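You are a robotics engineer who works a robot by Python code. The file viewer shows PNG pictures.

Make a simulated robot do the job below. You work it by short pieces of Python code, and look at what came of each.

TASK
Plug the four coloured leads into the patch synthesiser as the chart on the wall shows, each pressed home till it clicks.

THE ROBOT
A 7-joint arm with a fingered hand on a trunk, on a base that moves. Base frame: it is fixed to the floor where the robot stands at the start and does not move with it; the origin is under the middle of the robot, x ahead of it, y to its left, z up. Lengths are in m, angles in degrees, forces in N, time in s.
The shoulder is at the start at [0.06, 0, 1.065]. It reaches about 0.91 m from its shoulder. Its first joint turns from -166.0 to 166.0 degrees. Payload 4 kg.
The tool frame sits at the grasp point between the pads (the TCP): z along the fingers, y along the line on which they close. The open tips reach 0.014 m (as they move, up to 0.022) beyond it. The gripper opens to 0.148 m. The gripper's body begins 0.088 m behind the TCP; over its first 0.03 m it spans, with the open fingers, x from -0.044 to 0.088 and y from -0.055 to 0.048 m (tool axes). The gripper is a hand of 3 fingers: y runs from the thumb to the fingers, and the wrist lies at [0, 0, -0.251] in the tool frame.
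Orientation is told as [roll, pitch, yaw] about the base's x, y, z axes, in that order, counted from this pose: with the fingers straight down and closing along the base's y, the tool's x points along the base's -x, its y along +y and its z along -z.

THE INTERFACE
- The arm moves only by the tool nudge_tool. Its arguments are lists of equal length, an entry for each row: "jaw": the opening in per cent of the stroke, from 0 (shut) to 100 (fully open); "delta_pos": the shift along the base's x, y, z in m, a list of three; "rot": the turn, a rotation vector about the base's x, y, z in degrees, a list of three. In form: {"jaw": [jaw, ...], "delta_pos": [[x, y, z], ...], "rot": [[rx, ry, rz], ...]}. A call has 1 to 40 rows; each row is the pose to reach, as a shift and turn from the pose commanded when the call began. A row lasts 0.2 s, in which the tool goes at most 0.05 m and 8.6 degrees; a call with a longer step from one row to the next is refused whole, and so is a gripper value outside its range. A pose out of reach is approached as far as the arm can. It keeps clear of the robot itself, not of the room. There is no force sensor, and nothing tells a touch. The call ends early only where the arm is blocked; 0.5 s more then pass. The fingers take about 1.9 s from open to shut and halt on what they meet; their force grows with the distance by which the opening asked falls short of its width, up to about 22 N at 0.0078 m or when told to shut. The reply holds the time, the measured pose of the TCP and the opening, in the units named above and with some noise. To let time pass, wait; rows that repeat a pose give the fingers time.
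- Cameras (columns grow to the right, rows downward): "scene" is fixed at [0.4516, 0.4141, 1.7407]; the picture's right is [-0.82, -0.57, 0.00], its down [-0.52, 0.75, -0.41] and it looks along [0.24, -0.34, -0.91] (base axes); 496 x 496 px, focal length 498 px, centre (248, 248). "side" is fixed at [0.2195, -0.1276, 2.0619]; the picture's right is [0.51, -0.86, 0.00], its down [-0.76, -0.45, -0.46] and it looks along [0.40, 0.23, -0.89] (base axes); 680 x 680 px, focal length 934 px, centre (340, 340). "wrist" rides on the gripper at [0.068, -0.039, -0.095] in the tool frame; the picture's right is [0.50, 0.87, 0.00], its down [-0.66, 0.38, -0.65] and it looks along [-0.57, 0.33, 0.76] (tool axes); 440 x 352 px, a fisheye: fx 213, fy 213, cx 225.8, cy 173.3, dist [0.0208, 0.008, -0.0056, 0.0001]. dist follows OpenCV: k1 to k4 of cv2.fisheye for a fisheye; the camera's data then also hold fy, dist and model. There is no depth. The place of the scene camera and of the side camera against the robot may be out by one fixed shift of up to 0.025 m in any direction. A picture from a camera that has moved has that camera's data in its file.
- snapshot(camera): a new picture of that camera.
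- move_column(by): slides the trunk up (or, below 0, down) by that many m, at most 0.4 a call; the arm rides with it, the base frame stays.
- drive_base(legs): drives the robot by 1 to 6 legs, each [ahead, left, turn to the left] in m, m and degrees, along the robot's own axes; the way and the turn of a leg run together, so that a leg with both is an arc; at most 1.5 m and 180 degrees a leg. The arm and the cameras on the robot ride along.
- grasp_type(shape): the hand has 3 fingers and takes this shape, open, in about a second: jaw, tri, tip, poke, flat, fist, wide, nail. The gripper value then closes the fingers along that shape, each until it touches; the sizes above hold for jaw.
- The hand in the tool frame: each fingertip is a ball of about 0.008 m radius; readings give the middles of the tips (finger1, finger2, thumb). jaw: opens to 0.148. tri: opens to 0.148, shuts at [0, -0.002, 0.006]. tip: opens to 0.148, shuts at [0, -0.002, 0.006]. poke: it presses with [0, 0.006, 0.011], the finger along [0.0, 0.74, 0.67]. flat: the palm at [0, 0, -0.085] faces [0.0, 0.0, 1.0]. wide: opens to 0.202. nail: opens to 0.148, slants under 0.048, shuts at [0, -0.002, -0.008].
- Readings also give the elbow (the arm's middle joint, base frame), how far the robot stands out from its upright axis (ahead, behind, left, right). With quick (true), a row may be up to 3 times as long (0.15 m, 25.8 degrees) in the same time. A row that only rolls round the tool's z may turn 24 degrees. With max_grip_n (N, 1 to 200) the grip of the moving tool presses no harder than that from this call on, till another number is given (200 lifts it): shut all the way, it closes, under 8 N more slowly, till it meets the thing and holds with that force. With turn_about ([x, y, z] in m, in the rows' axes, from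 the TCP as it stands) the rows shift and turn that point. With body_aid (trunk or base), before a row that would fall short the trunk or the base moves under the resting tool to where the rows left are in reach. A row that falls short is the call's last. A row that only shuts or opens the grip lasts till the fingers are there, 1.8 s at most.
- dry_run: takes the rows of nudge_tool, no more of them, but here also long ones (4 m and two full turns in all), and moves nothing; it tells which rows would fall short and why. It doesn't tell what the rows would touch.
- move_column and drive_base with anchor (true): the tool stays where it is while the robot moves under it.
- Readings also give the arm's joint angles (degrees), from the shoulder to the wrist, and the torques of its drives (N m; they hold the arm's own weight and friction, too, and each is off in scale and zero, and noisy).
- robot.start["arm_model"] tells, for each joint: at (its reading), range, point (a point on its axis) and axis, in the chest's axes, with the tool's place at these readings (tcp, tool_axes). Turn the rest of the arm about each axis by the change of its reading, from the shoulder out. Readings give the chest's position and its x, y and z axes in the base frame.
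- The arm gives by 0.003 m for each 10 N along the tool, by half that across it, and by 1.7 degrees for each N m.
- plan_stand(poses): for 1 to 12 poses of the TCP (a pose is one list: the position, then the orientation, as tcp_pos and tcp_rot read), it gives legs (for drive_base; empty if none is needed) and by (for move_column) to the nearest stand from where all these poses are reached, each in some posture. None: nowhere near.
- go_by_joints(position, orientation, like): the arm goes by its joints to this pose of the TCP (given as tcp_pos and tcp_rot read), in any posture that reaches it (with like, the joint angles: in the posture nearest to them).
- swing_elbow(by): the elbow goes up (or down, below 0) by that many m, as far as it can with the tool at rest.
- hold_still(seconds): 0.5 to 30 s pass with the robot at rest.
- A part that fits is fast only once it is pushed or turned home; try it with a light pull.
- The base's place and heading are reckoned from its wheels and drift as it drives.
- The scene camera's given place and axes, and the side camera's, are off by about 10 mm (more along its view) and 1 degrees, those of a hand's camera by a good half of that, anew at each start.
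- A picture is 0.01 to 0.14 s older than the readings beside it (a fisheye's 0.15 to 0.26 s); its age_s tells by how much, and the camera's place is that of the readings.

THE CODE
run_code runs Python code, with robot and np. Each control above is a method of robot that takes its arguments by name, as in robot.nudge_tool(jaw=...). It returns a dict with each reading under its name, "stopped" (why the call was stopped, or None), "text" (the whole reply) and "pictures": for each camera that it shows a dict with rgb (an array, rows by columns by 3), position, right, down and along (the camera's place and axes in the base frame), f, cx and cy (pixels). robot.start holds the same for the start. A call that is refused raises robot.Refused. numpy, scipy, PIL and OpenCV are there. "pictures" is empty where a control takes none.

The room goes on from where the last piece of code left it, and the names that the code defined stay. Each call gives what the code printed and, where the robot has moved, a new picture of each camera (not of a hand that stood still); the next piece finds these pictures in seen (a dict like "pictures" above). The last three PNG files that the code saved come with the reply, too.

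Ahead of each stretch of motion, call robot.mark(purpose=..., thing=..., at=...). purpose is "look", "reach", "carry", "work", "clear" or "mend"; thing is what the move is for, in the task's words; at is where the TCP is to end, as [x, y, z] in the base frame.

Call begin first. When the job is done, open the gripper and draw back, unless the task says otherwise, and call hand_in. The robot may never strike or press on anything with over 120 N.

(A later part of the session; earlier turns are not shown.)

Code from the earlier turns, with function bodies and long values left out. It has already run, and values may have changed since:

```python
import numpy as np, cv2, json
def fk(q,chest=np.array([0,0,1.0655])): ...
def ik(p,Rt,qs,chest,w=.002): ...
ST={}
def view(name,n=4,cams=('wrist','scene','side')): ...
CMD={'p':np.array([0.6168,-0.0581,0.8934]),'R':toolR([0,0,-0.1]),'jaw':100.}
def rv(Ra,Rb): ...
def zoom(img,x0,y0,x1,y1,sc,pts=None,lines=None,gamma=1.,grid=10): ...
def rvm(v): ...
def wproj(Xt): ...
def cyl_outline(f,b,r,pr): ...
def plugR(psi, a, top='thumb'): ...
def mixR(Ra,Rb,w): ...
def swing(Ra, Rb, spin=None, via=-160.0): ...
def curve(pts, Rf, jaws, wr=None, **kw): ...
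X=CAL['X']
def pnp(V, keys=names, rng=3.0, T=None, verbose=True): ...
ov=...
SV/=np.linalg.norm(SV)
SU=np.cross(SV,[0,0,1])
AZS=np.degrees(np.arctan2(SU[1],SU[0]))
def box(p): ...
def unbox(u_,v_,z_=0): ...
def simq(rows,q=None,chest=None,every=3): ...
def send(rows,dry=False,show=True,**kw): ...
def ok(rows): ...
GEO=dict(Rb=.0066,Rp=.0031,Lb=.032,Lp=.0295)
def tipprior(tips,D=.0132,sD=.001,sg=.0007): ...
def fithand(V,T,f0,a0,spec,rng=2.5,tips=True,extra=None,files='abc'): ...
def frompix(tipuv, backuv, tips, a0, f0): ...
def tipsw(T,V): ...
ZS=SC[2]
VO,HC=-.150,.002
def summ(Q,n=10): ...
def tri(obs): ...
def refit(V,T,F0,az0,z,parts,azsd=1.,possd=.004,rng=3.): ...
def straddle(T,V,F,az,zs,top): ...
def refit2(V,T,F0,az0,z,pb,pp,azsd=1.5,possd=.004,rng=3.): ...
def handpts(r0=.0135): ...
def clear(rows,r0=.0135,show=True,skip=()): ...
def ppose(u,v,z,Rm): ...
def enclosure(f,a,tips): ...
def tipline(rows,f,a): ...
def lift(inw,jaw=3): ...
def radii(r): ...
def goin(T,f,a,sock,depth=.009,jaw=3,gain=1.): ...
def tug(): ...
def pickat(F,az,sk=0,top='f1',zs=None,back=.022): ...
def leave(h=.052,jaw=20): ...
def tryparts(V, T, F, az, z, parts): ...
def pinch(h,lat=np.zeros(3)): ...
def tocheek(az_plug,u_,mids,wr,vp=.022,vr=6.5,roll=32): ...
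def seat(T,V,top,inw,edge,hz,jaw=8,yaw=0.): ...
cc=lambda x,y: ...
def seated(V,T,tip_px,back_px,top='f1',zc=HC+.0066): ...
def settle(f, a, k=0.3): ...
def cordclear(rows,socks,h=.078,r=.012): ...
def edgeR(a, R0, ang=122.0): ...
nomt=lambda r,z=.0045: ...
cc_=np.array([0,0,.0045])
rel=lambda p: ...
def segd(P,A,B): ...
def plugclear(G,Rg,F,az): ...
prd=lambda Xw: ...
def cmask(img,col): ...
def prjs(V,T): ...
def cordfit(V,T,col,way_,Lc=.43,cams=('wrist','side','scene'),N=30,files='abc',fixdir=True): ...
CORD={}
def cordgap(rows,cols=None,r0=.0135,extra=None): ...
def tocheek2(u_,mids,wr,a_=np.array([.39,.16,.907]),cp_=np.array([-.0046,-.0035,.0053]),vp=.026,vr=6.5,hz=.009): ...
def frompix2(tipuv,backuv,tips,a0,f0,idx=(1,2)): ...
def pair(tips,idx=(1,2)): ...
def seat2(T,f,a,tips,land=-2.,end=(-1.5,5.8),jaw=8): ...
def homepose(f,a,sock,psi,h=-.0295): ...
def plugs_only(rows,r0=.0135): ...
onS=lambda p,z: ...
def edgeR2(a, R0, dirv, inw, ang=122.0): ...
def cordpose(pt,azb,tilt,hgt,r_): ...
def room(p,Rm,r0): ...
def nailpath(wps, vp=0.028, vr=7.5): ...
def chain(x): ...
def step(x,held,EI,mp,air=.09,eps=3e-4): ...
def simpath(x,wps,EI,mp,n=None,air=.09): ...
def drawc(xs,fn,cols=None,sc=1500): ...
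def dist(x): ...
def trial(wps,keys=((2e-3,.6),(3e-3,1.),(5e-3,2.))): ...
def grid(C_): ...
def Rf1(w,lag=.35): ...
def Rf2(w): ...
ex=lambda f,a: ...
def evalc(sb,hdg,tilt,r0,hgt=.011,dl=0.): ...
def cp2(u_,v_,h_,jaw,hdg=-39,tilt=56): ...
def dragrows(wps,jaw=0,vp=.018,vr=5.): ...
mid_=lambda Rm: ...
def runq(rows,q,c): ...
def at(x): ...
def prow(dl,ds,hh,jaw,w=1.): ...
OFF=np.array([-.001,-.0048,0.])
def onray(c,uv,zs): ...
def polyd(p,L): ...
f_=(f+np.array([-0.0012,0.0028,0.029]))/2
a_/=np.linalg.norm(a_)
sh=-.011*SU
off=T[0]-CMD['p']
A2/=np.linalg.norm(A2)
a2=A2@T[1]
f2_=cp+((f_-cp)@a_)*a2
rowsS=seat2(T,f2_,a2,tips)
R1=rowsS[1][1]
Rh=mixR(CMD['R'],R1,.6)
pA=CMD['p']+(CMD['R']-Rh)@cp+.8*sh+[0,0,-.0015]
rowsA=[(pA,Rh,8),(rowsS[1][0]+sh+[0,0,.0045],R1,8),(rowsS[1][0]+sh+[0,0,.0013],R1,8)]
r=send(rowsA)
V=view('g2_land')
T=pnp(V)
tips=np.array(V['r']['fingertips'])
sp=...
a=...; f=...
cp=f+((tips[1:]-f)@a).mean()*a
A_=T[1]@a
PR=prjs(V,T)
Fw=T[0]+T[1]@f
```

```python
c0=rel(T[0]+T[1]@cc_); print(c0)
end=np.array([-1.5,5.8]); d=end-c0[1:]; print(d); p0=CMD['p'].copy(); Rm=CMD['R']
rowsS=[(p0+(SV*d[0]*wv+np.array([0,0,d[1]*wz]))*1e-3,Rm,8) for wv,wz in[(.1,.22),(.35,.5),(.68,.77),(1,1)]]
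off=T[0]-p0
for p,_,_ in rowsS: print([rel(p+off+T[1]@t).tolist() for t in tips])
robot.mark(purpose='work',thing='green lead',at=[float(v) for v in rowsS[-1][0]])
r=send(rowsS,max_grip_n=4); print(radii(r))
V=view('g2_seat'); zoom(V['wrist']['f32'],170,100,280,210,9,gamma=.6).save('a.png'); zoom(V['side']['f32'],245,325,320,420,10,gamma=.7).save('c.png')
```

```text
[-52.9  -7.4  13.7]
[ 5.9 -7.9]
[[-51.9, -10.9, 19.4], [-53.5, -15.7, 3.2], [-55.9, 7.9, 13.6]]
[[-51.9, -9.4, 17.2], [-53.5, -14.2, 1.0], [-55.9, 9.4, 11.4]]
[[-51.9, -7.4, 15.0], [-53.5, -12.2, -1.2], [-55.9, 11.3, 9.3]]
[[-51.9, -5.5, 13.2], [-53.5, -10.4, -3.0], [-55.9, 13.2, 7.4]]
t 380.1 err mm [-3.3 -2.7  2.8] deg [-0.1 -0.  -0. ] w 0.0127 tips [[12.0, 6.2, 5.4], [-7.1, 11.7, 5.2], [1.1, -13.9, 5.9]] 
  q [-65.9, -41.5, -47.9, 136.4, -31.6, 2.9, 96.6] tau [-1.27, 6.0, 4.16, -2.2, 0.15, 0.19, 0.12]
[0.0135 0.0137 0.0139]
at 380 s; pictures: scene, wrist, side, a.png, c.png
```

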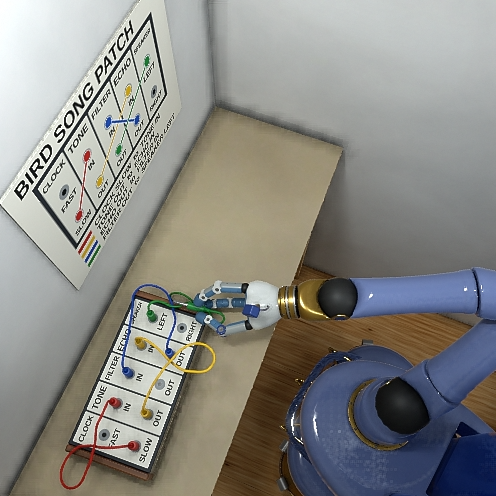

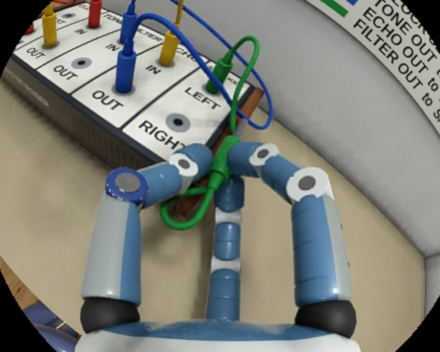

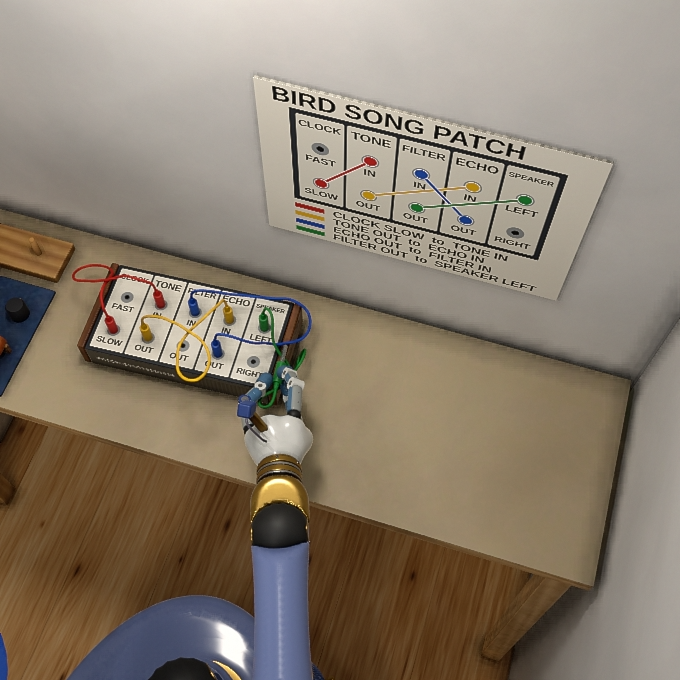

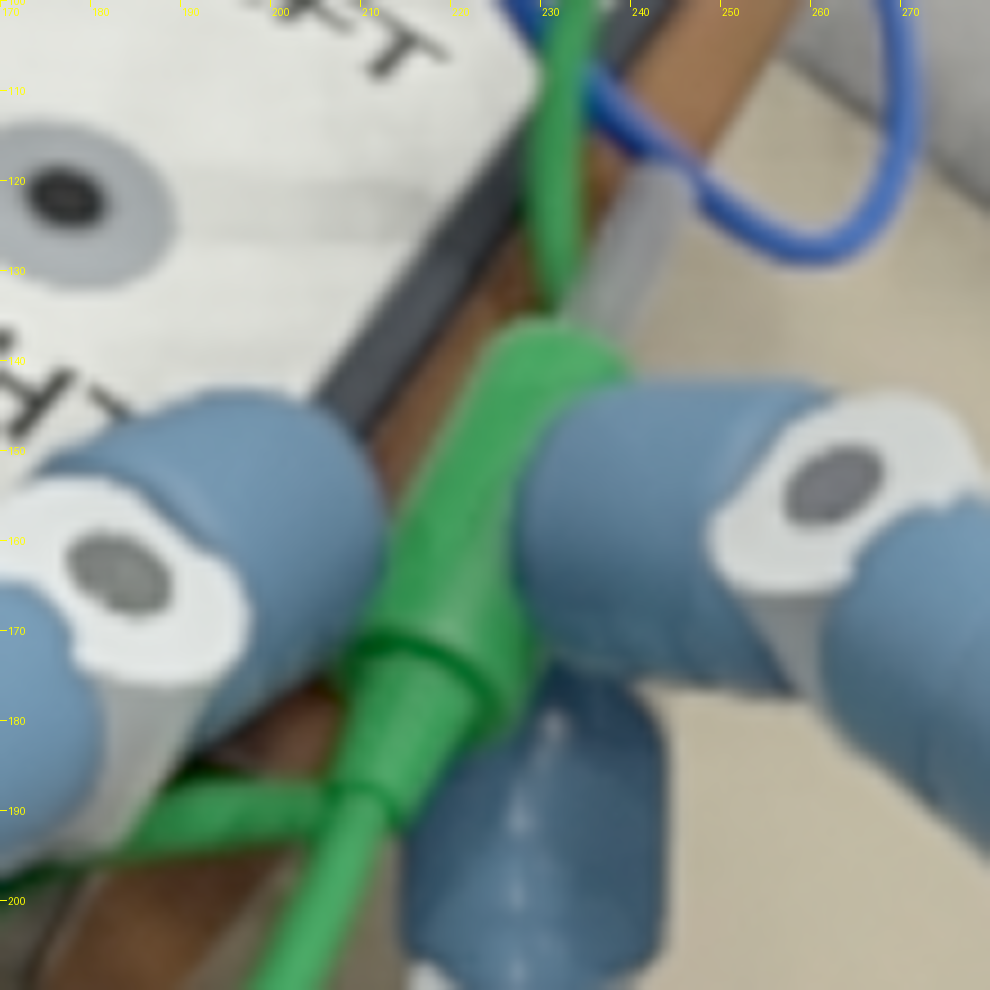

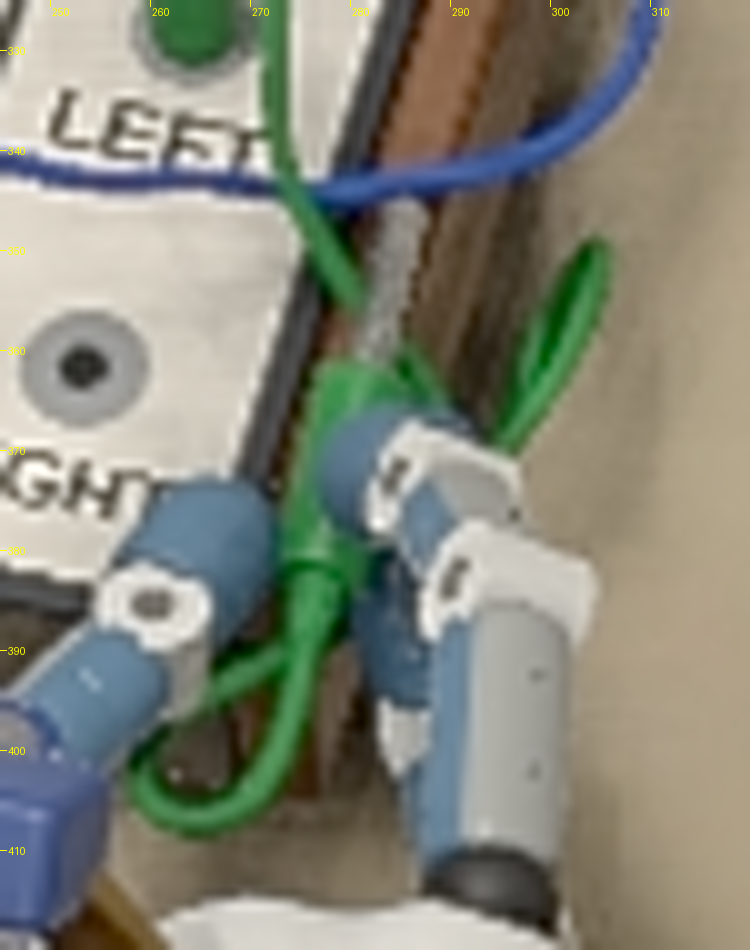

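```python
T=pnp(V); print('T-CMD',(T[0]-CMD['p'])*1000)
tips=np.array(V['r']['fingertips'])
f,a=frompix(np.array([243.3,121.5]),np.array([217,176.5]),tips,np.array([.33,.2,.92]),np.array([.008,.004,.028])); print(f,a)
sp={'wrist':([('side','Rb',1,-.031,-.026,3),('side','Rb',-1,-.031,-.002,8),('front',[-45,-30,-15,15,30]),('back',[-110,-125,110,125])],[('side','Rp',1,.008,.024,5),('side','Rp',-1,.016,.024,3),('tip',)])}
f,a=fithand(V,T,f,a,sp,tips=False,extra=lambda f,a:.4*tipprior(tips)(f,a),files='a'); enclosure(f,a,tips)
A_=T[1]@a; print('axis box',(A_@SU).round(3),(A_@SV).round(3),A_[2].round(3))
print('back',rel(T[0]+T[1]@(f-.032*a)),'front',rel(T[0]+T[1]@f),'tip',rel(T[0]+T[1]@(f+.0295*a)),'tips',[rel(t).tolist() for t in tipsw(T,V)],'centre',rel(T[0]+T[1]@cc_))
PR=prjs(V,T); Fw=T[0]+T[1]@f
zoom(V['side']['f32'],245,325,320,420,10,gamma=.7,lines=[cyl_outline(Fw,Fw-.032*A_,.0066,PR['side']),cyl_outline(Fw+.0295*A_,Fw,.0031,PR['side'])]).save('b.png')
zoom(V['scene']['f32'],160,275,245,345,11,gamma=.7,lines=[cyl_outline(Fw,Fw-.032*A_,.0066,PR['scene']),cyl_outline(Fw+.0295*A_,Fw,.0031,PR['scene'])]).save('c.png')
```

```text
pnp ['FAST', 'EIN', 'TOUT', 'FOUT', 'EOUT', 'RIGHT'] shift mm [-0.5 -3.3 -0.9] deg [0.05 0.1  0.01] cost 3.0
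T-CMD [-2.5133 -6.8557  1.9328]
[0.0073 0.0053 0.0324] [0.2893 0.2036 0.9353]
f [0.0088 0.0043 0.0308] a [0.3029 0.191  0.9337] theta 21.0 tip [0.0177 0.01   0.0583] cost 18.1 tip dist [0.0126 0.0147 0.0129] axial [-0.0224 -0.0273 -0.0291]
gaps between the tips, round the barrel [153. 118.  90.]
axis box 0.997 0.08 0.007
back [-58.   -3.    7.7] front [-26.1  -0.4   7.9] tip [3.3 1.9 8.1] tips [[-47.9, -9.4, 18.1], [-52.3, -14.6, -0.6], [-56.1, 10.1, 9.4]] centre [-54.   -3.7   7.4]
at 380 s; pictures: a.png, b.png, c.png
```

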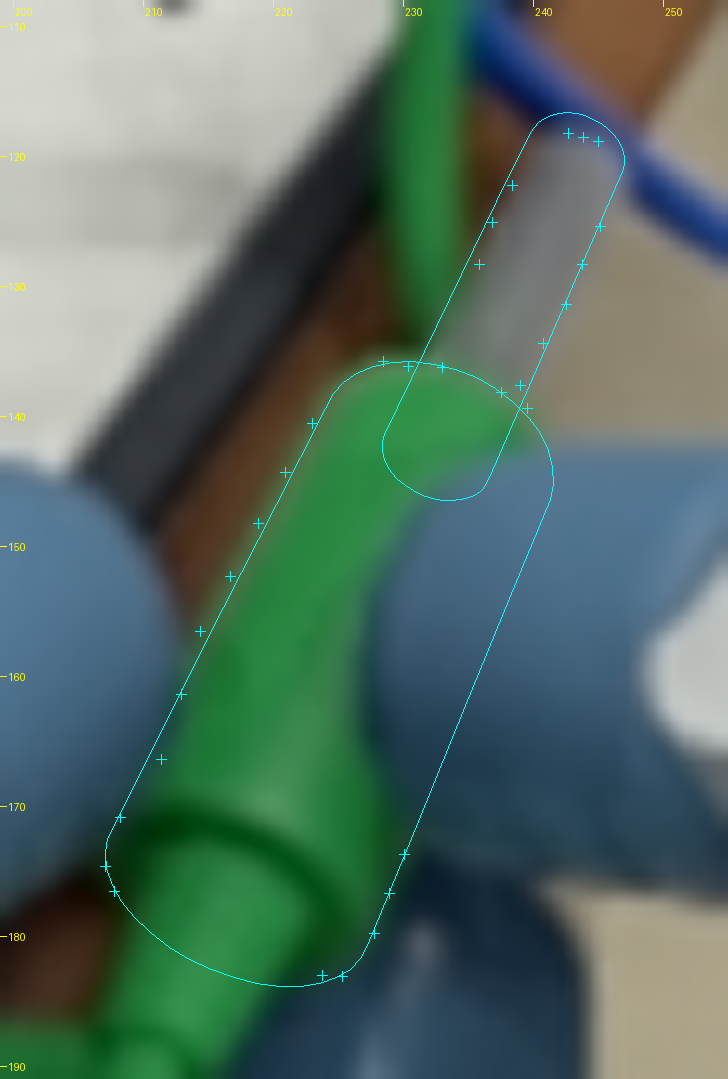

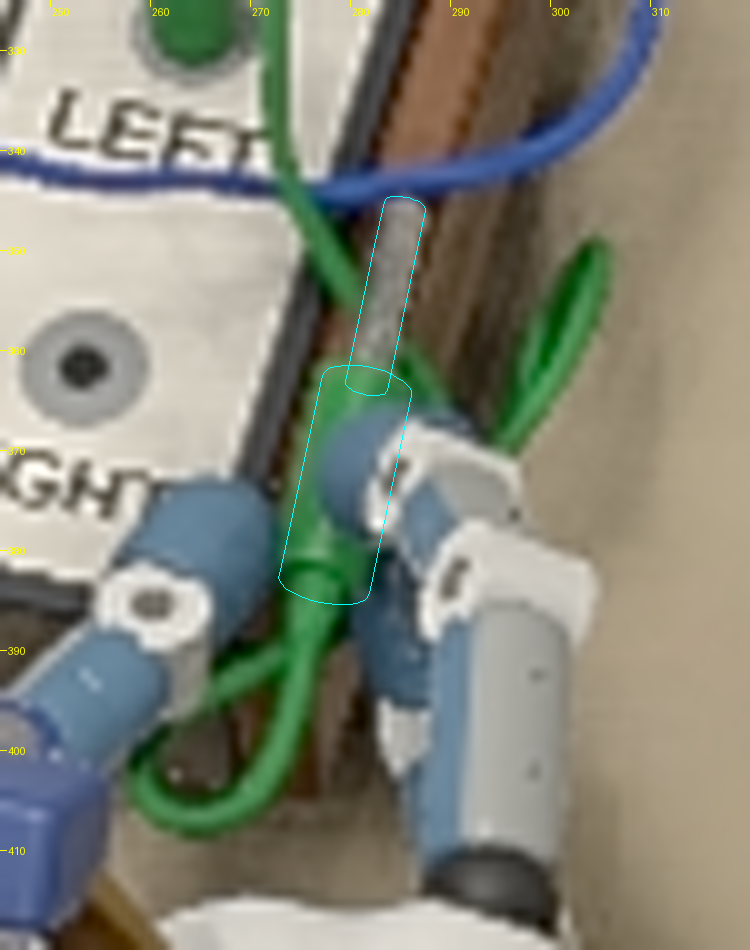

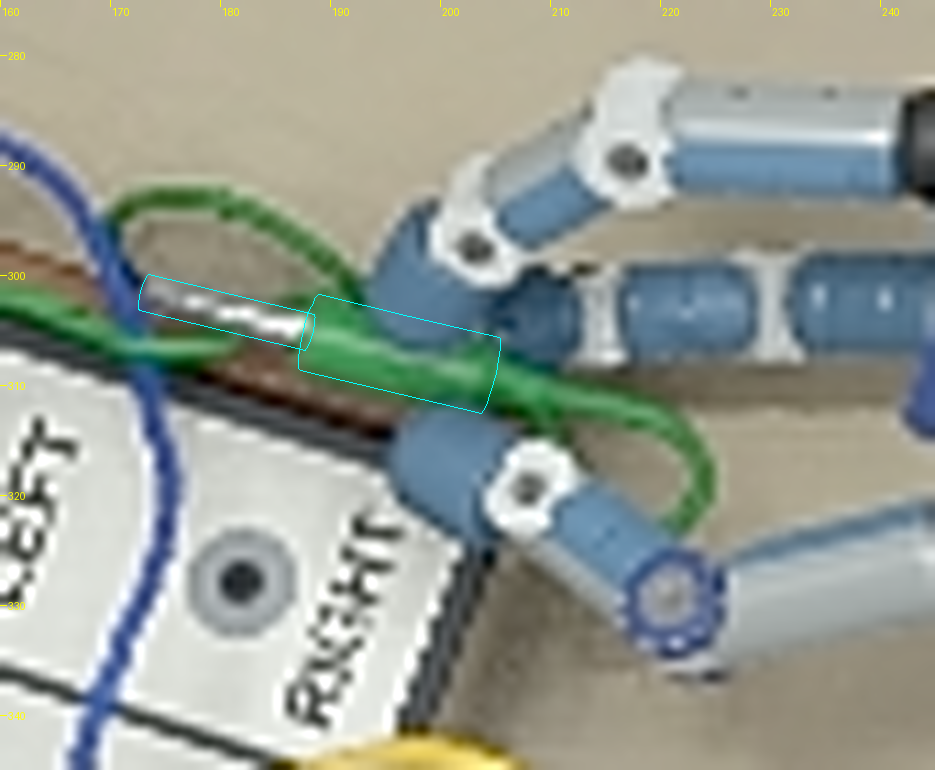

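```python
p0=CMD['p'].copy(); Rm=CMD['R']
rowsL=[(p0+SU*du+SV*dv+[0,0,dz_],rvm(SV*np.radians(pt))@Rm,3) for du,dv,dz_,pt in[(0,-.0008,.0008,0),(0,-.0022,.004,0),(-.003,-.004,.011,0),(-.012,-.005,.020,3),(-.028,-.005,.031,8),(-.040,-.005,.041,12),(-.043,-.005,.045,14)]]
clear(rowsL); tipline(rowsL,f,a); simq(rowsL,every=1); print(ok(rowsL))
print([rel(p+OFF+R_@(f+.0295*a)).tolist() for p,R_,_ in rowsL])
```

```text
1:synth/th0 -0 | 2:synth/f20 3 | 3:synth/f20 6 | 4:synth/f20 12 | 5:synth/f20 25 | 6:synth/f20 40 | 7:synth/f20 45
1:[5, -147, 9] 3:[2, -151, 19] 5:[-23, -152, 31] 7:[-40, -152, 38]
1 [-66. -41. -49. 136. -32.   2.  97.] 0.0
2 [-67. -41. -49. 136. -32.   3.  97.] 0.0
3 [-66. -42. -48. 135. -32.   5.  97.] 0.0
4 [-66. -44. -45. 133. -30.  12.  97.] 0.0
5 [-66. -45. -41. 129. -28.  23.  98.] 0.0
6 [-66. -46. -39. 125. -26.  31.  98.] 0.0
7 [-66. -45. -38. 123. -25.  35.  98.] 0.0
every row is in reach
True
[[5.3, 2.7, 7.0], [5.3, 1.3, 10.2], [2.3, -0.5, 17.2], [-6.8, -1.5, 22.9], [-23.3, -1.5, 28.6], [-36.1, -1.5, 34.4], [-39.6, -1.5, 36.3]]
at 380 s; pictures: scene, wrist, side
```

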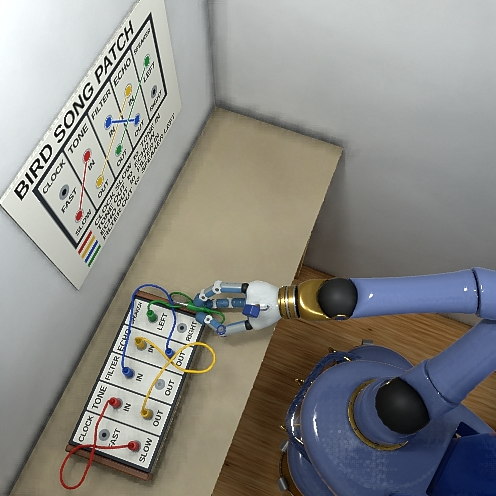

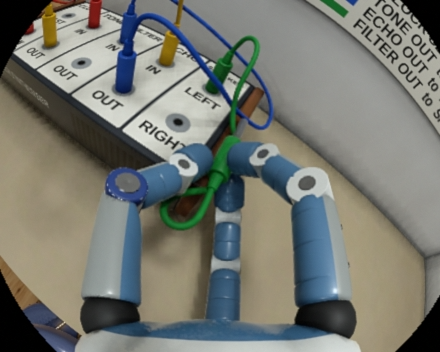

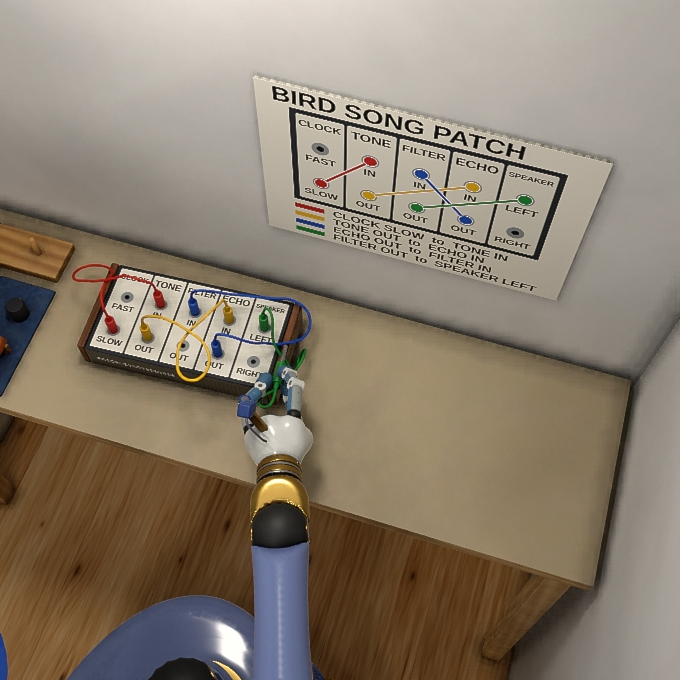

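```python
robot.mark(purpose='carry',thing='green lead',at=[float(v) for v in X['FOUT']+[0,0,.07]])
r=send(rowsL,max_grip_n=11); print(radii(r))
V=view('g2_lift'); zoom(V['wrist']['f32'],150,90,300,240,6,gamma=.8).save('a.png'); zoom(V['scene']['f32'],120,240,290,400,5,grid=20).save('b.png'); zoom(V['side']['f32'],180,280,360,480,5,grid=20).save('c.png')
```

```text
t 382.3 err mm [-3.2 -1.1  1.7] deg [-0.2 -0.1  0.4] w 0.0116 tips [[9.6, 4.2, 5.1], [-8.3, 8.6, 5.2], [1.1, -13.9, 5.9]] 
  q [-67.2, -46.5, -37.9, 122.7, -26.4, 36.0, 99.8] tau [0.4, 4.2, 3.98, -6.06, -0.01, -1.1, 0.06]
[0.0105 0.012  0.0139]
at 382 s; pictures: scene, wrist, side, a.png, b.png, c.png
```

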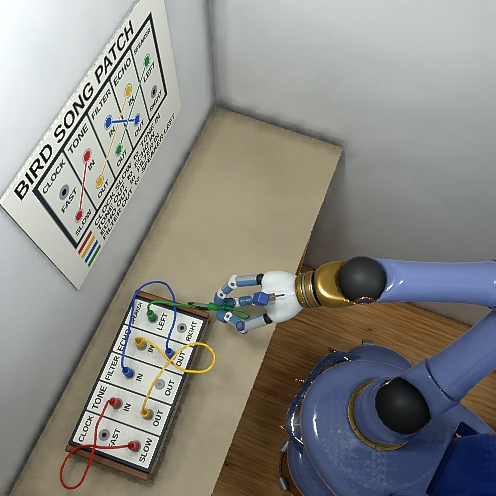

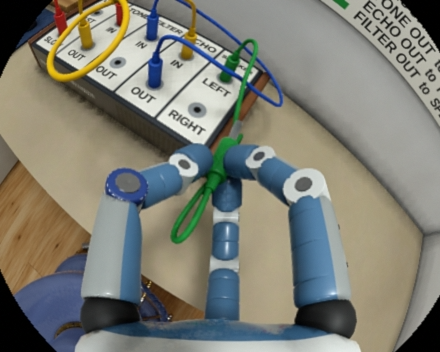

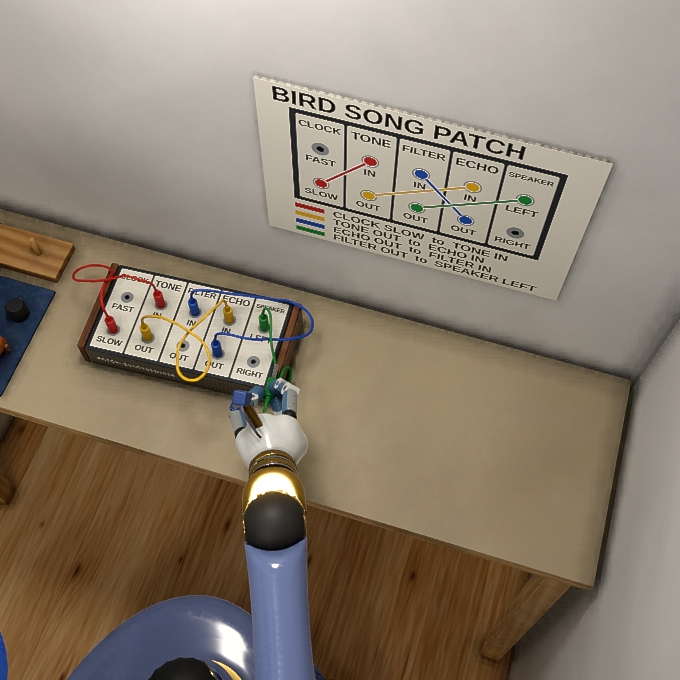

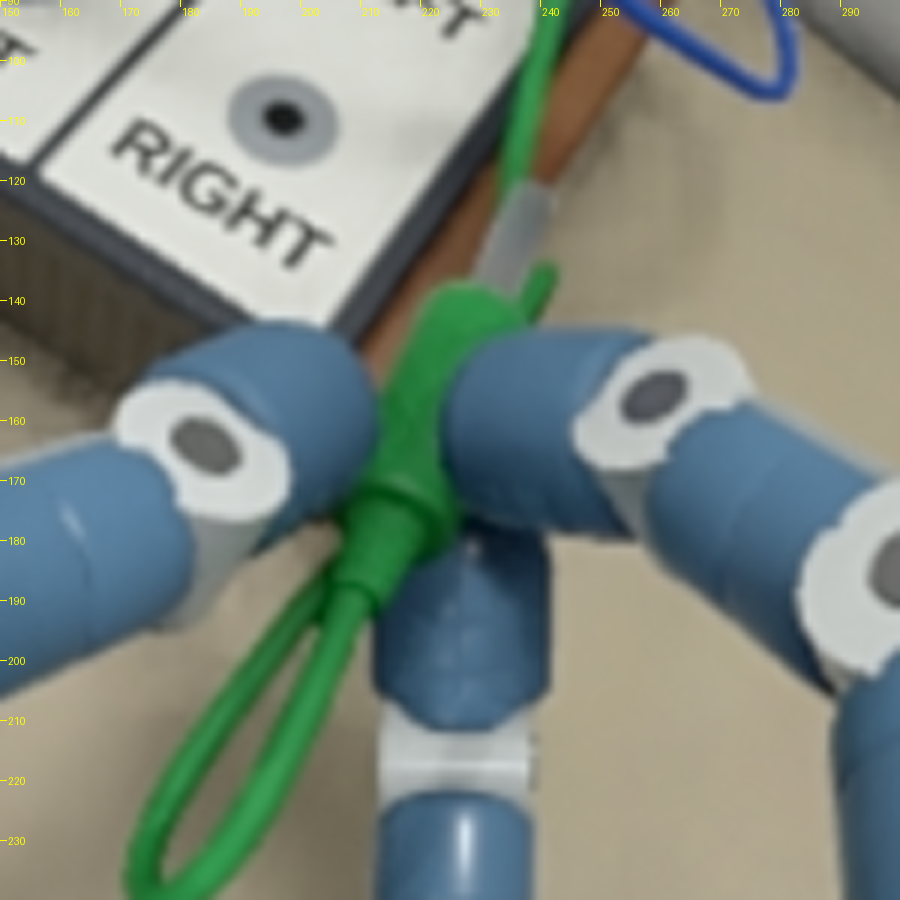

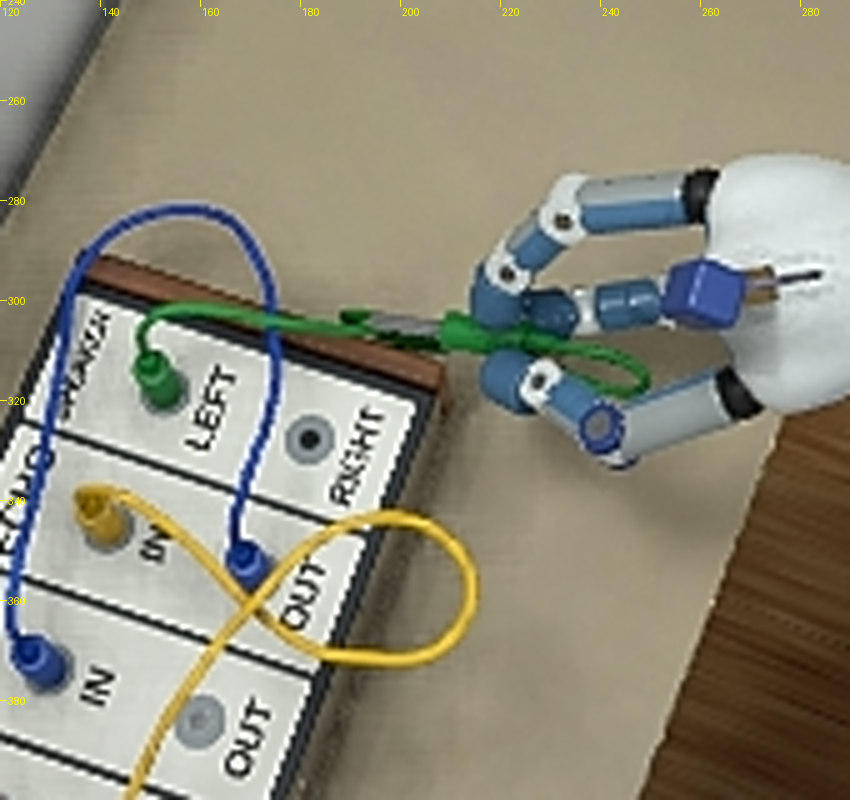

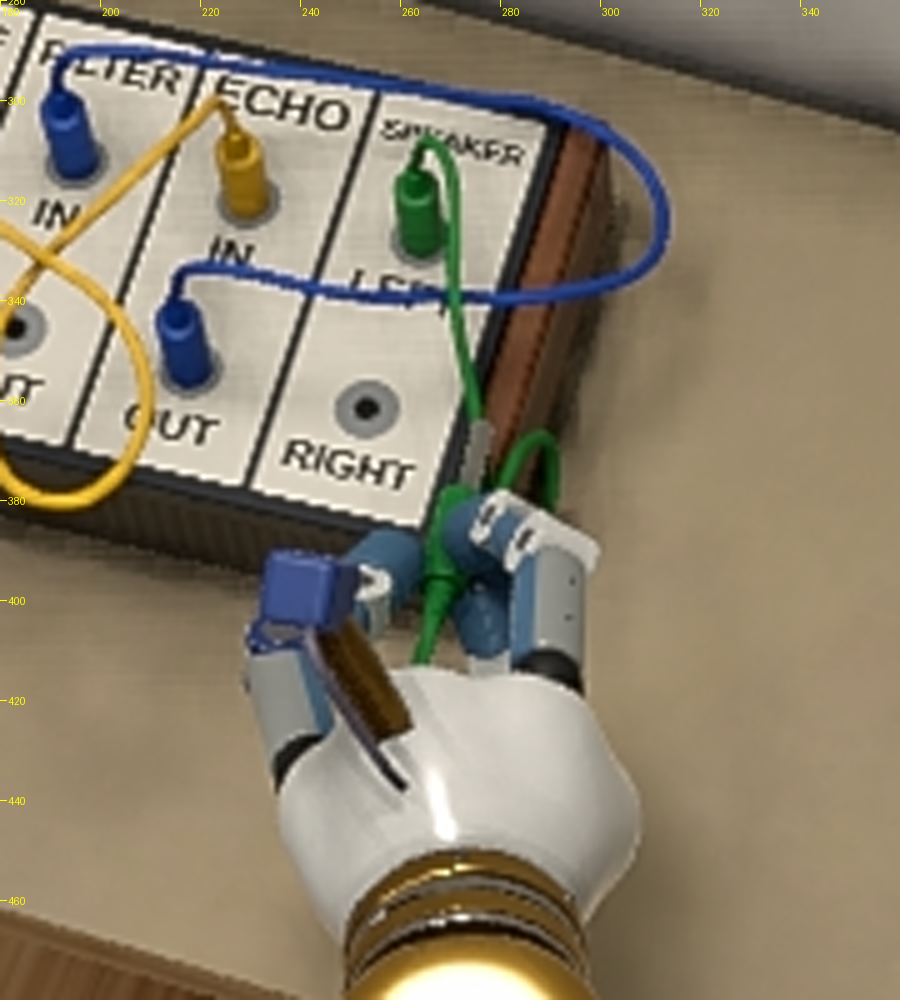

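```python
T=pnp(V); print('T-CMD',(T[0]-CMD['p'])*1000)
tips=np.array(V['r']['fingertips'])
f,a=frompix(np.array([238,123.5]),np.array([215.5,177.5]),tips,a,f); print(f,a)
sp={'wrist':([('side','Rb',1,-.031,-.028,2),('side','Rb',-1,-.009,-.002,4),('side','Rb',-1,-.032,-.03,1),('front',[-45,-30,-15,0,15,30]),('back',[-110,-125,110,125])],[('side','Rp',1,.015,.026,4),('side','Rp',-1,.008,.02,4),('tip',)])}
f,a=fithand(V,T,f,a,sp,files='a'); enclosure(f,a,tips)
A_=T[1]@a; PR=prjs(V,T); Fw=T[0]+T[1]@f
ov(V,f,a).save('a.png')
zoom(V['side']['f32'],235,345,310,425,11,gamma=.7,lines=[cyl_outline(Fw,Fw-.032*A_,.0066,PR['side']),cyl_outline(Fw+.0295*A_,Fw,.0031,PR['side'])]).save('b.png')
zoom(V['scene']['f32'],180,275,265,345,11,gamma=.7,lines=[cyl_outline(Fw,Fw-.032*A_,.0066,PR['scene']),cyl_outline(Fw+.0295*A_,Fw,.0031,PR['scene'])]).save('c.png')
```

```text
pnp ['EIN', 'TOUT', 'FOUT', 'EOUT', 'RIGHT'] shift mm [ 0.6 -3.5  0.5] deg [ 0.06  0.02 -0.04] cost 1.1
T-CMD [-1.659  -4.2887  1.7363]
[0.005  0.0034 0.0323] [0.234  0.1786 0.9557]
f [0.0058 0.0033 0.0324] a [0.2638 0.1712 0.9493] theta 18.3 tip [0.0136 0.0084 0.0604] cost 20.9 tip dist [0.0121 0.0121 0.0126] axial [-0.0248 -0.0286 -0.0294]
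gaps between the tips, round the barrel [160. 104.  96.]
at 382 s; pictures: a.png, b.png, c.png
```

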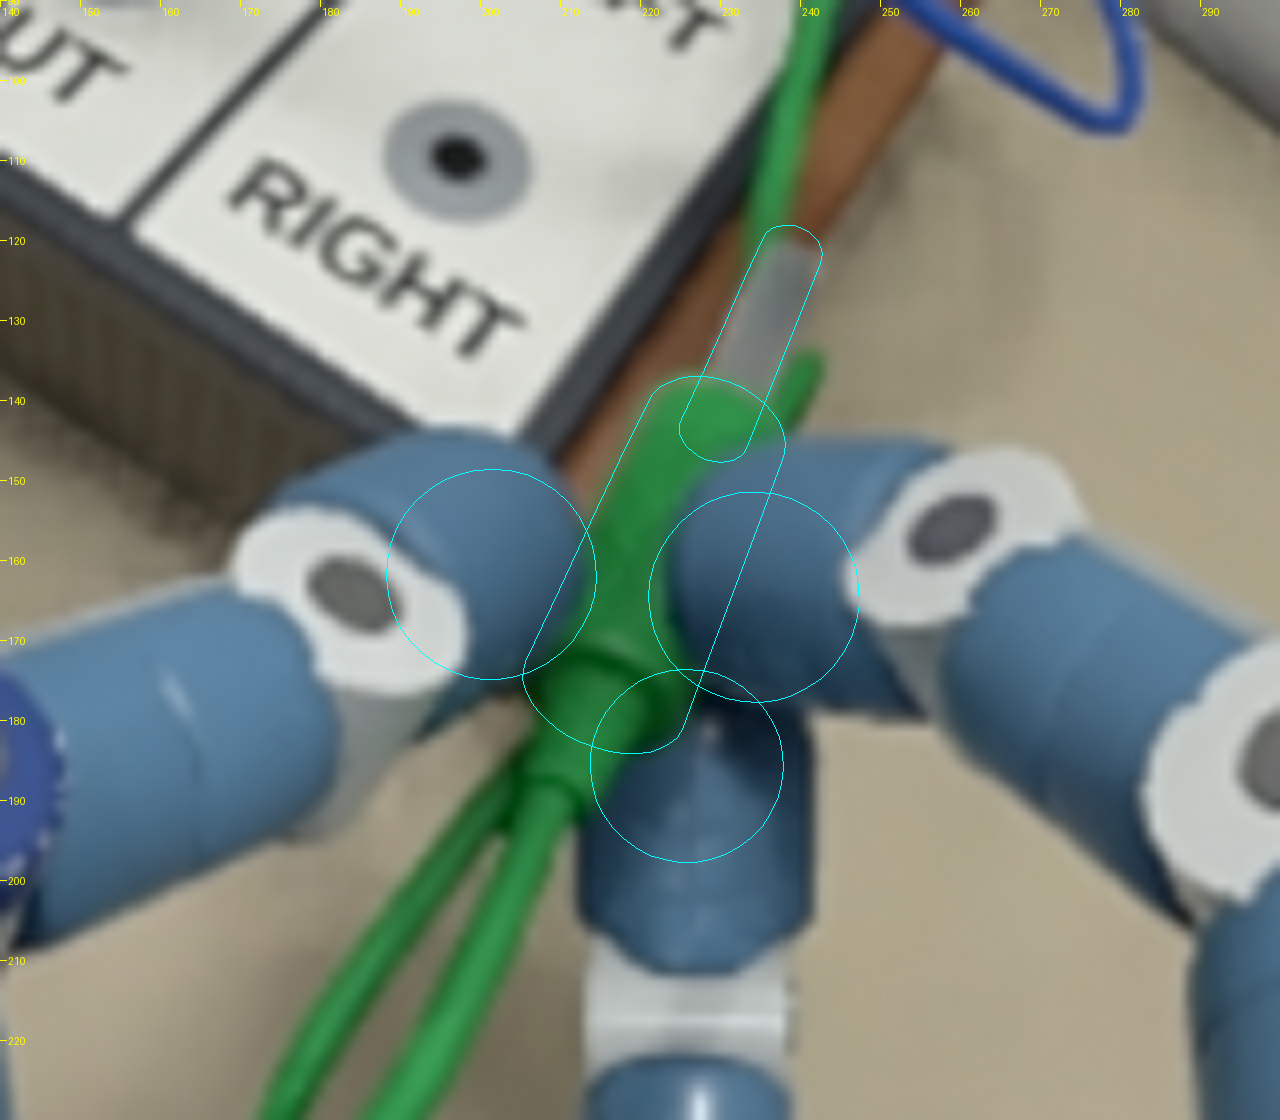

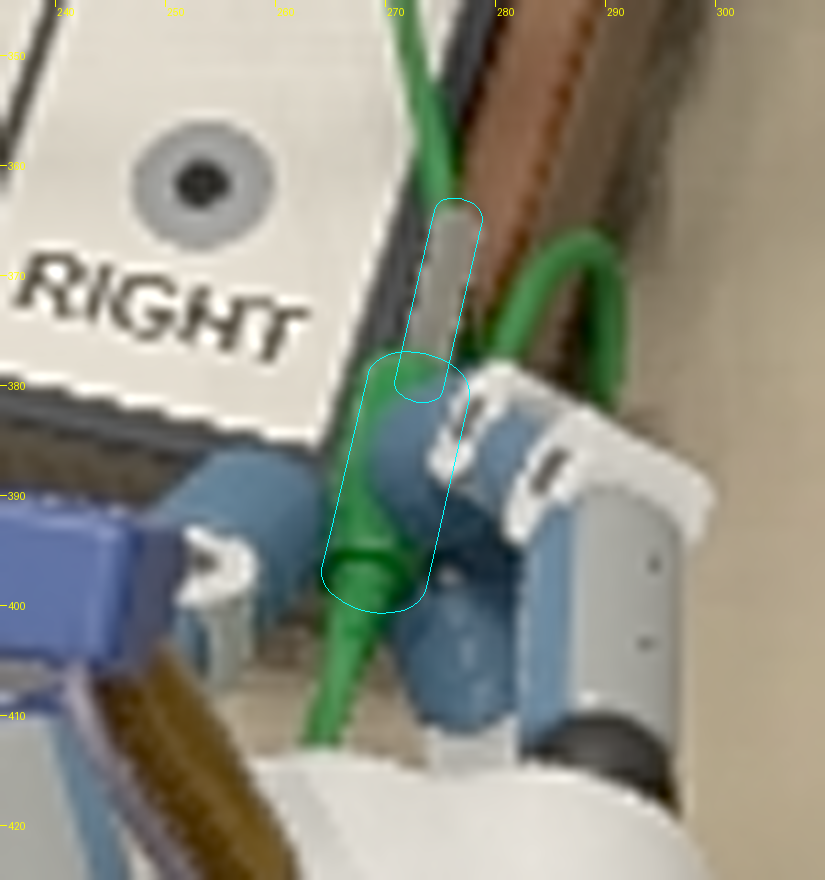

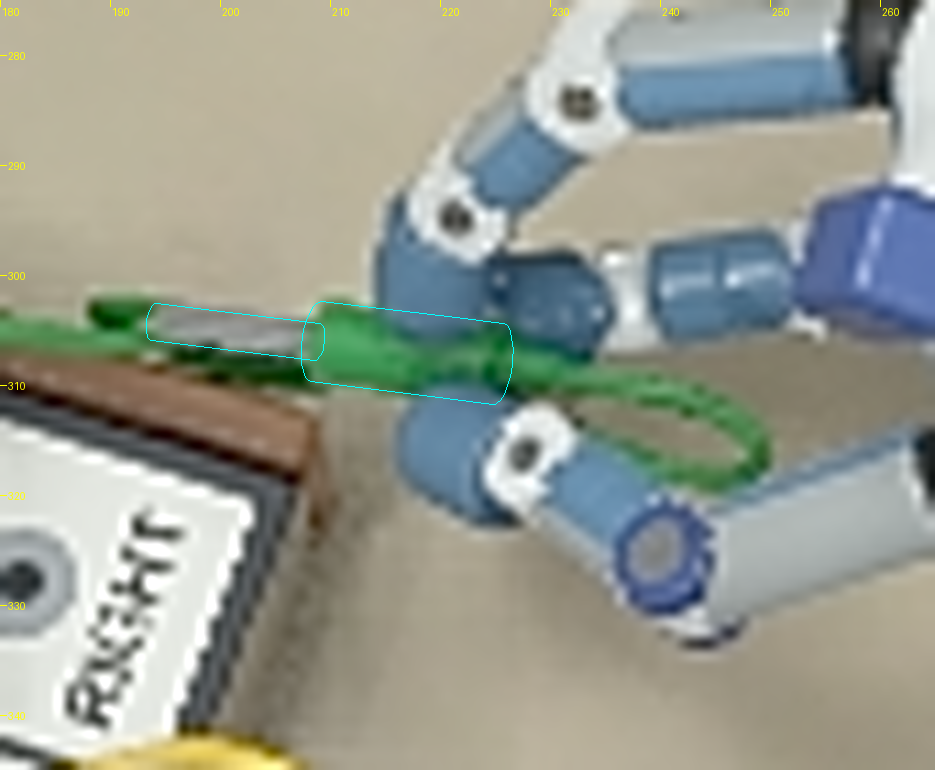

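```python
CORD.pop('green',None)
CORD['yellow']=cordfit(V,T,'yellow',CORD['yellow'],files='abc')
fs,as_=settle(f,a,.3); print(fs,as_)
for psi in range(150,220,10):
    hp=homepose(fs,as_,'FOUT',AZS+psi); print(psi,plugs_only([hp]),end=' '); cordgap([homepose(fs,as_,'FOUT',AZS+psi,h) for h in(.016,0,-.0295)])
```

```text
[29, -54, 40] [22, -53, 68] [2, -51, 89] [-24, -42, 97] [-50, -28, 99] [-78, -24, 95] [-105, -31, 91] [-118, -54, 93] [-99, -72, 100] [-74, -65, 107] [-57, -44, 107] [-45, -21, 95] [-34, -2, 78] [-30, 24, 76] [-30, 49, 68] [-29, 54, 40]
[0.0041 0.0022 0.033 ] [0.1867 0.1211 0.9749]
150 {'TIN': 27, 'SLOW': 70, 'EOUT': 8, 'FIN': 22, 'EIN': 50, 'TOUT': 24, 'LEFT': 82} 1:y/th1 -9 | 2:y/th1 -12 | 3:y/th2 -14
160 {'TIN': 28, 'SLOW': 64, 'EOUT': 7, 'FIN': 27, 'EIN': 45, 'TOUT': 18, 'LEFT': 77} 1:y/th1 -6 | 2:y/th1 -13 | 3:y/th2 -13
170 {'TIN': 31, 'SLOW': 59, 'EOUT': 8, 'FIN': 32, 'EIN': 40, 'TOUT': 13, 'LEFT': 73} 1:y/th1 -3 | 2:y/th1 -10 | 3:y/th2 -11
180 {'TIN': 35, 'SLOW': 55, 'EOUT': 10, 'FIN': 37, 'EIN': 36, 'TOUT': 9, 'LEFT': 70} 1:y/f20 -3 | 2:y/th1 -6 | 3:y/th2 -8
190 {'TIN': 39, 'SLOW': 54, 'EOUT': 14, 'FIN': 32, 'EIN': 32, 'TOUT': 6, 'LEFT': 69} 1:y/f20 -5 | 2:y/f21 -6 | 3:y/f22 -8
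200 {'TIN': 45, 'SLOW': 54, 'EOUT': 19, 'FIN': 27, 'EIN': 30, 'TOUT': 5, 'LEFT': 69} 1:y/f20 -5 | 2:y/f21 -11 | 3:y/f22 -10
210 {'TIN': 50, 'SLOW': 55, 'EOUT': 24, 'FIN': 22, 'EIN': 29, 'TOUT': 6, 'LEFT': 71} 1:y/f11 -12 | 2:y/f12 -9 | 3:y/f12 -11
at 382 s; pictures: a.png, b.png, c.png
```

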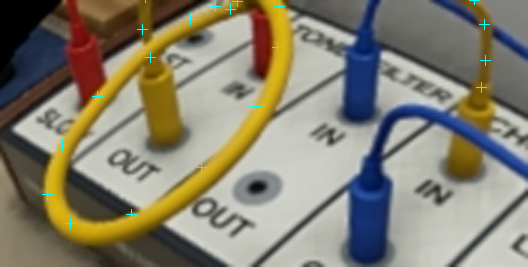

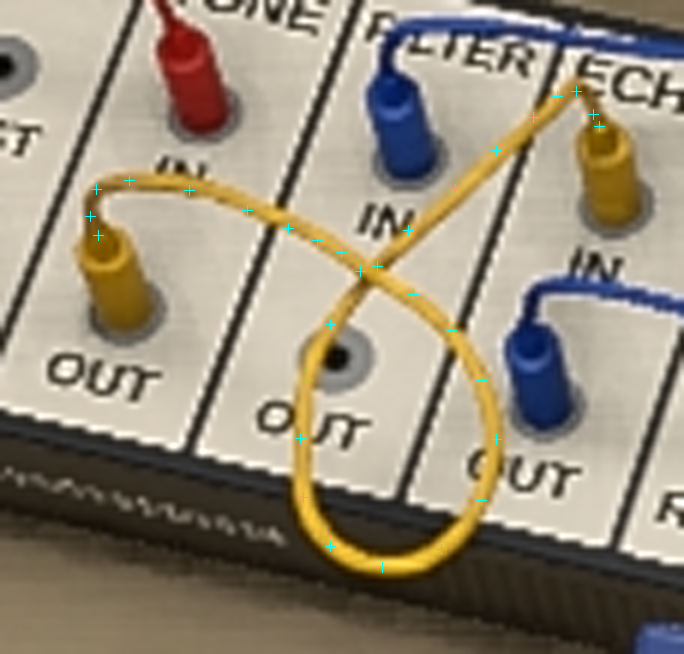

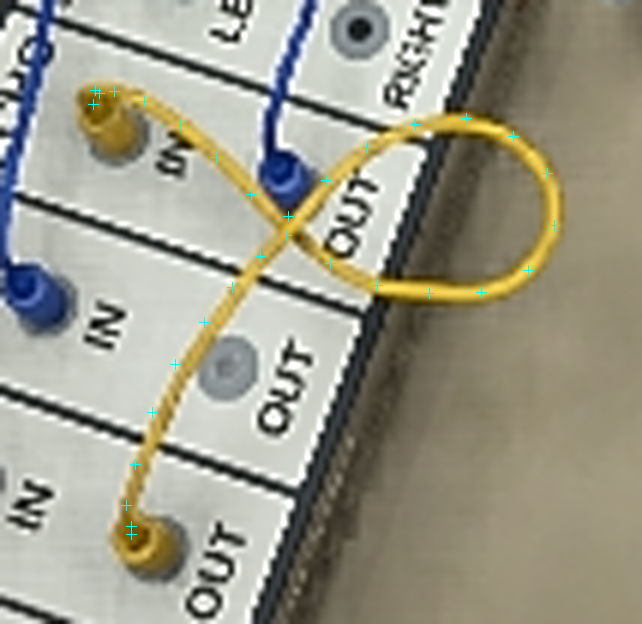

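```python
CORD['yellow']=np.array([unbox(*(np.array(p)*1e-3)) for p in [[29,-54,40],[22,-53,68],[2,-51,89],[-24,-42,97],[-50,-28,97],[-78,-24,95],[-105,-31,95],[-118,-54,100],[-99,-72,104],[-74,-65,107],[-57,-44,107],[-45,-21,102],[-37,0,94],[-32,24,86],[-30,46,70],[-29,54,40]]]); Y_=CORD['yellow']; CORD['yellow']=np.vstack([Y_[:-1]+(Y_[1:]-Y_[:-1])*t for t in(0,.5)])[np.argsort(np.r_[np.arange(15),np.arange(15)+.5])]
psi=AZS+180; dz=.072
def planF():
    Ri=plugR(psi,as_,'f1'); tip=fs+GEO['Lp']*as_
    at=lambda u_,v_,z_:unbox(u_,v_,z_)-Ri@tip-OFF
    Rf=swing(CMD['R'],Ri,spin=psi-20,via=-160)
    pts=[unbox(-.06,-.168,.150)-OFF,unbox(.0,-.145,.168)-OFF,unbox(.026,-.085,.172)-OFF,at(.008,-.015,.100),at(-.002,-.002,.072),at(-.008,0,.048)]
    return curve(pts,Rf,[3]*6,wr=[.2,.52,.8,.98,1,1],vp=.028,vr=7.6),Ri
keep=dict(CMD); CMD['p']=CMD['p']+[0,0,dz]; c=np.array(ST['r']['chest position'])+[0,0,dz]; print(box(CMD['p']+OFF),c)
ru,Ri=planF(); print(len(ru)); simq(ru,None,c); clear(ru); cordgap(ru,extra=(f,a)); tipline(ru,f,a); CMD.update(keep)
```

```text
[-0.0991 -0.1584  0.1258] [0.1959 0.1339 0.7475]
32
1 [-68. -46. -39. 122. -27.  36.  98.] 0.0
4 [-76. -43. -42. 114. -33.  44.  83.] 0.0
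7 [-85. -40. -46. 106. -37.  53.  65.] 0.0
10 [-96. -37. -52.  97. -40.  62.  45.] 0.0
13 [-109.  -34.  -60.   88.  -43.   70.   25.] 0.0
16 [-123.  -33.  -68.   78.  -46.   79.    4.] 0.0
19 [-138.  -34.  -75.   69.  -49.   88.  -16.] 0.0
22 [-154.  -35.  -82.   58.  -54.   98.  -37.] 0.0
25 [-164.  -35.  -90.   52.  -53.  101.  -59.] 0.94
28 [-164.  -33.  -90.   57.  -48.  100.  -75.] 2.6
31 [-164.  -33.  -90.   66.  -45.   97.  -79.] 1.79
32 [-164.  -34.  -90.   67.  -46.   97.  -79.] 1.47
1:synth/f21 107 | 2:synth/f21 111 | 3:synth/f21 116 | 4:synth/f20 122 | 5:synth/f20 128 | 6:synth/th0 130 | 7:synth/th1 130 | 8:synth/th1 131 | 9:LEFT/th0 129 | 10:LEFT/th0 127 | 11:LEFT/th0 125 | 12:LEFT/th0 123 | 13:LEFT/th0 121 | 14:wall/f21 117 | 15:wall/f21 110 | 16:wall/f21 104 | 17:wall/f21 99 | 18:wall/f21 94 | 19:wall/f21 90 | 20:wall/f22 85 | 21:wall/f22 81 | 22:wall/f22 77 | 23:wall/f22 74 | 24:wall/f22 72 | 25:wall/f22 73 | 26:wall/f22 78 | 27:wall/f22 85 | 28:wall/f22 95 | 29:wall/f22 108 | 30:FIN/f20 90 | 31:FIN/f20 73 | 32:FIN/f20 65
1:b/plug 54 | 2:b/plug 56 | 3:b/plug 59 | 4:b/plug 62 | 5:b/plug 65 | 6:b/plug 67 | 7:b/plug 69 | 8:b/plug 71 | 9:b/plug 73 | 10:b/plug 74 | 11:b/plug 76 | 12:b/plug 78 | 13:b/plug 79 | 14:b/plug 80 | 15:b/plug 81 | 16:b/plug 80 | 17:y/plug 77 | 18:y/plug 72 | 19:y/plug 67 | 20:y/plug 62 | 21:y/plug 57 | 22:y/plug 51 | 23:y/plug 46 | 24:y/plug 42 | 25:y/plug 36 | 26:y/plug 30 | 27:y/plug 25 | 28:y/plug 25 | 29:y/plug 32 | 30:y/plug 28 | 31:y/f10 13 | 32:y/f10 4
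1:[-38, -150, 108] 3:[-27, -152, 115] 5:[-15, -153, 121] 7:[-4, -153, 124] 9:[7, -151, 126] 11:[19, -145, 126] 13:[29, -138, 125] 15:[35, -129, 123] 17:[37, -120, 120] 19:[37, -108, 117] 21:[38, -95, 115] 23:[38, -81, 113] 25:[36, -64, 111] 27:[24, -42, 107] 29:[4, -13, 100] 31:[-11, 0, 58] 32:[-13, 0, 48]
at 382 s; pictures: none, as the robot has not moved
```

```python
qn=np.array(ST['r']['joint angles'],float); ch=np.array(ST['r']['chest position']); print(ST['r']['elbow'])
for q1 in(-67,-60,-50,-40,-30,-20,-10,0):
    q_=qn.copy()
    for t in list(np.linspace(qn[0],q1,15))+[q1]*8:
        qs=q_.copy(); qs[0]=t; q_,e=ik(CMD['p'],CMD['R'],qs,ch)
    Q=runq(ru,q_,c); print(q1,'elbow z',fk(q_,ch)[2][3][2].round(3),q_.round(0),summ(Q),Q[16].round(0),Q[-1].round(0))
```

```text
[0.1896, -0.0826, 0.9283]
-67 elbow z 0.93 [-67. -46. -38. 123. -26.  35. 100.] margin 0 maxstep 8 min|j6| 35 [-123.  -33.  -68.   78.  -45.   78.    4.] [-164.  -34.  -90.   67.  -46.   97.  -79.]
-60 elbow z 0.943 [-61. -43. -37. 123. -15.  33.  90.] margin 0 maxstep 7 min|j6| 33 [-119.  -28.  -72.   78.  -37.   75.   -0.] [-164.  -34.  -90.   67.  -46.   97.  -79.]
-50 elbow z 0.959 [-52. -38. -35. 123.   0.  32.  76.] margin 0 maxstep 11 min|j6| 32 [-111.  -16.  -79.   78.  -19.   69.  -12.] [-164.  -34.  -90.   67.  -46.   97.  -79.]
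-40 elbow z 0.971 [-42. -34. -31. 123.  15.  33.  63.] margin 8 maxstep 12 min|j6| 33 [-67.  -0. -55.  78.   8.  67. -30.] [ -60.   21.  -40.   59.   11.   92. -112.]
-30 elbow z 0.98 [-31. -31. -25. 123.  28.  36.  51.] margin 9 maxstep 12 min|j6| 36 [-46.  -0. -35.  78.   8.  67. -30.] [ -49.   18.  -22.   59.    3.   92. -108.]
-20 elbow z 0.986 [-20. -29. -20. 123.  38.  39.  43.] margin 9 maxstep 12 min|j6| 39 [-32.  -0. -20.  78.   8.  67. -30.] [ -39.   18.   -7.   59.   -2.   91. -104.]
-10 elbow z 0.99 [-10. -28. -14. 123.  45.  42.  37.] margin 9 maxstep 12 min|j6| 42 [-20.  -0.  -9.  78.   8.  67. -30.] [ -31.   18.    5.   59.   -6.   92. -102.]
0 elbow z 0.992 [ -0. -27.  -7. 123.  51.  46.  32.] margin 9 maxstep 12 min|j6| 46 [ -9.  -0.   2.  78.   8.  67. -30.] [ -24.   18.   16.   59.  -10.   92. -100.]
at 382 s; pictures: none, as the robot has not moved
```

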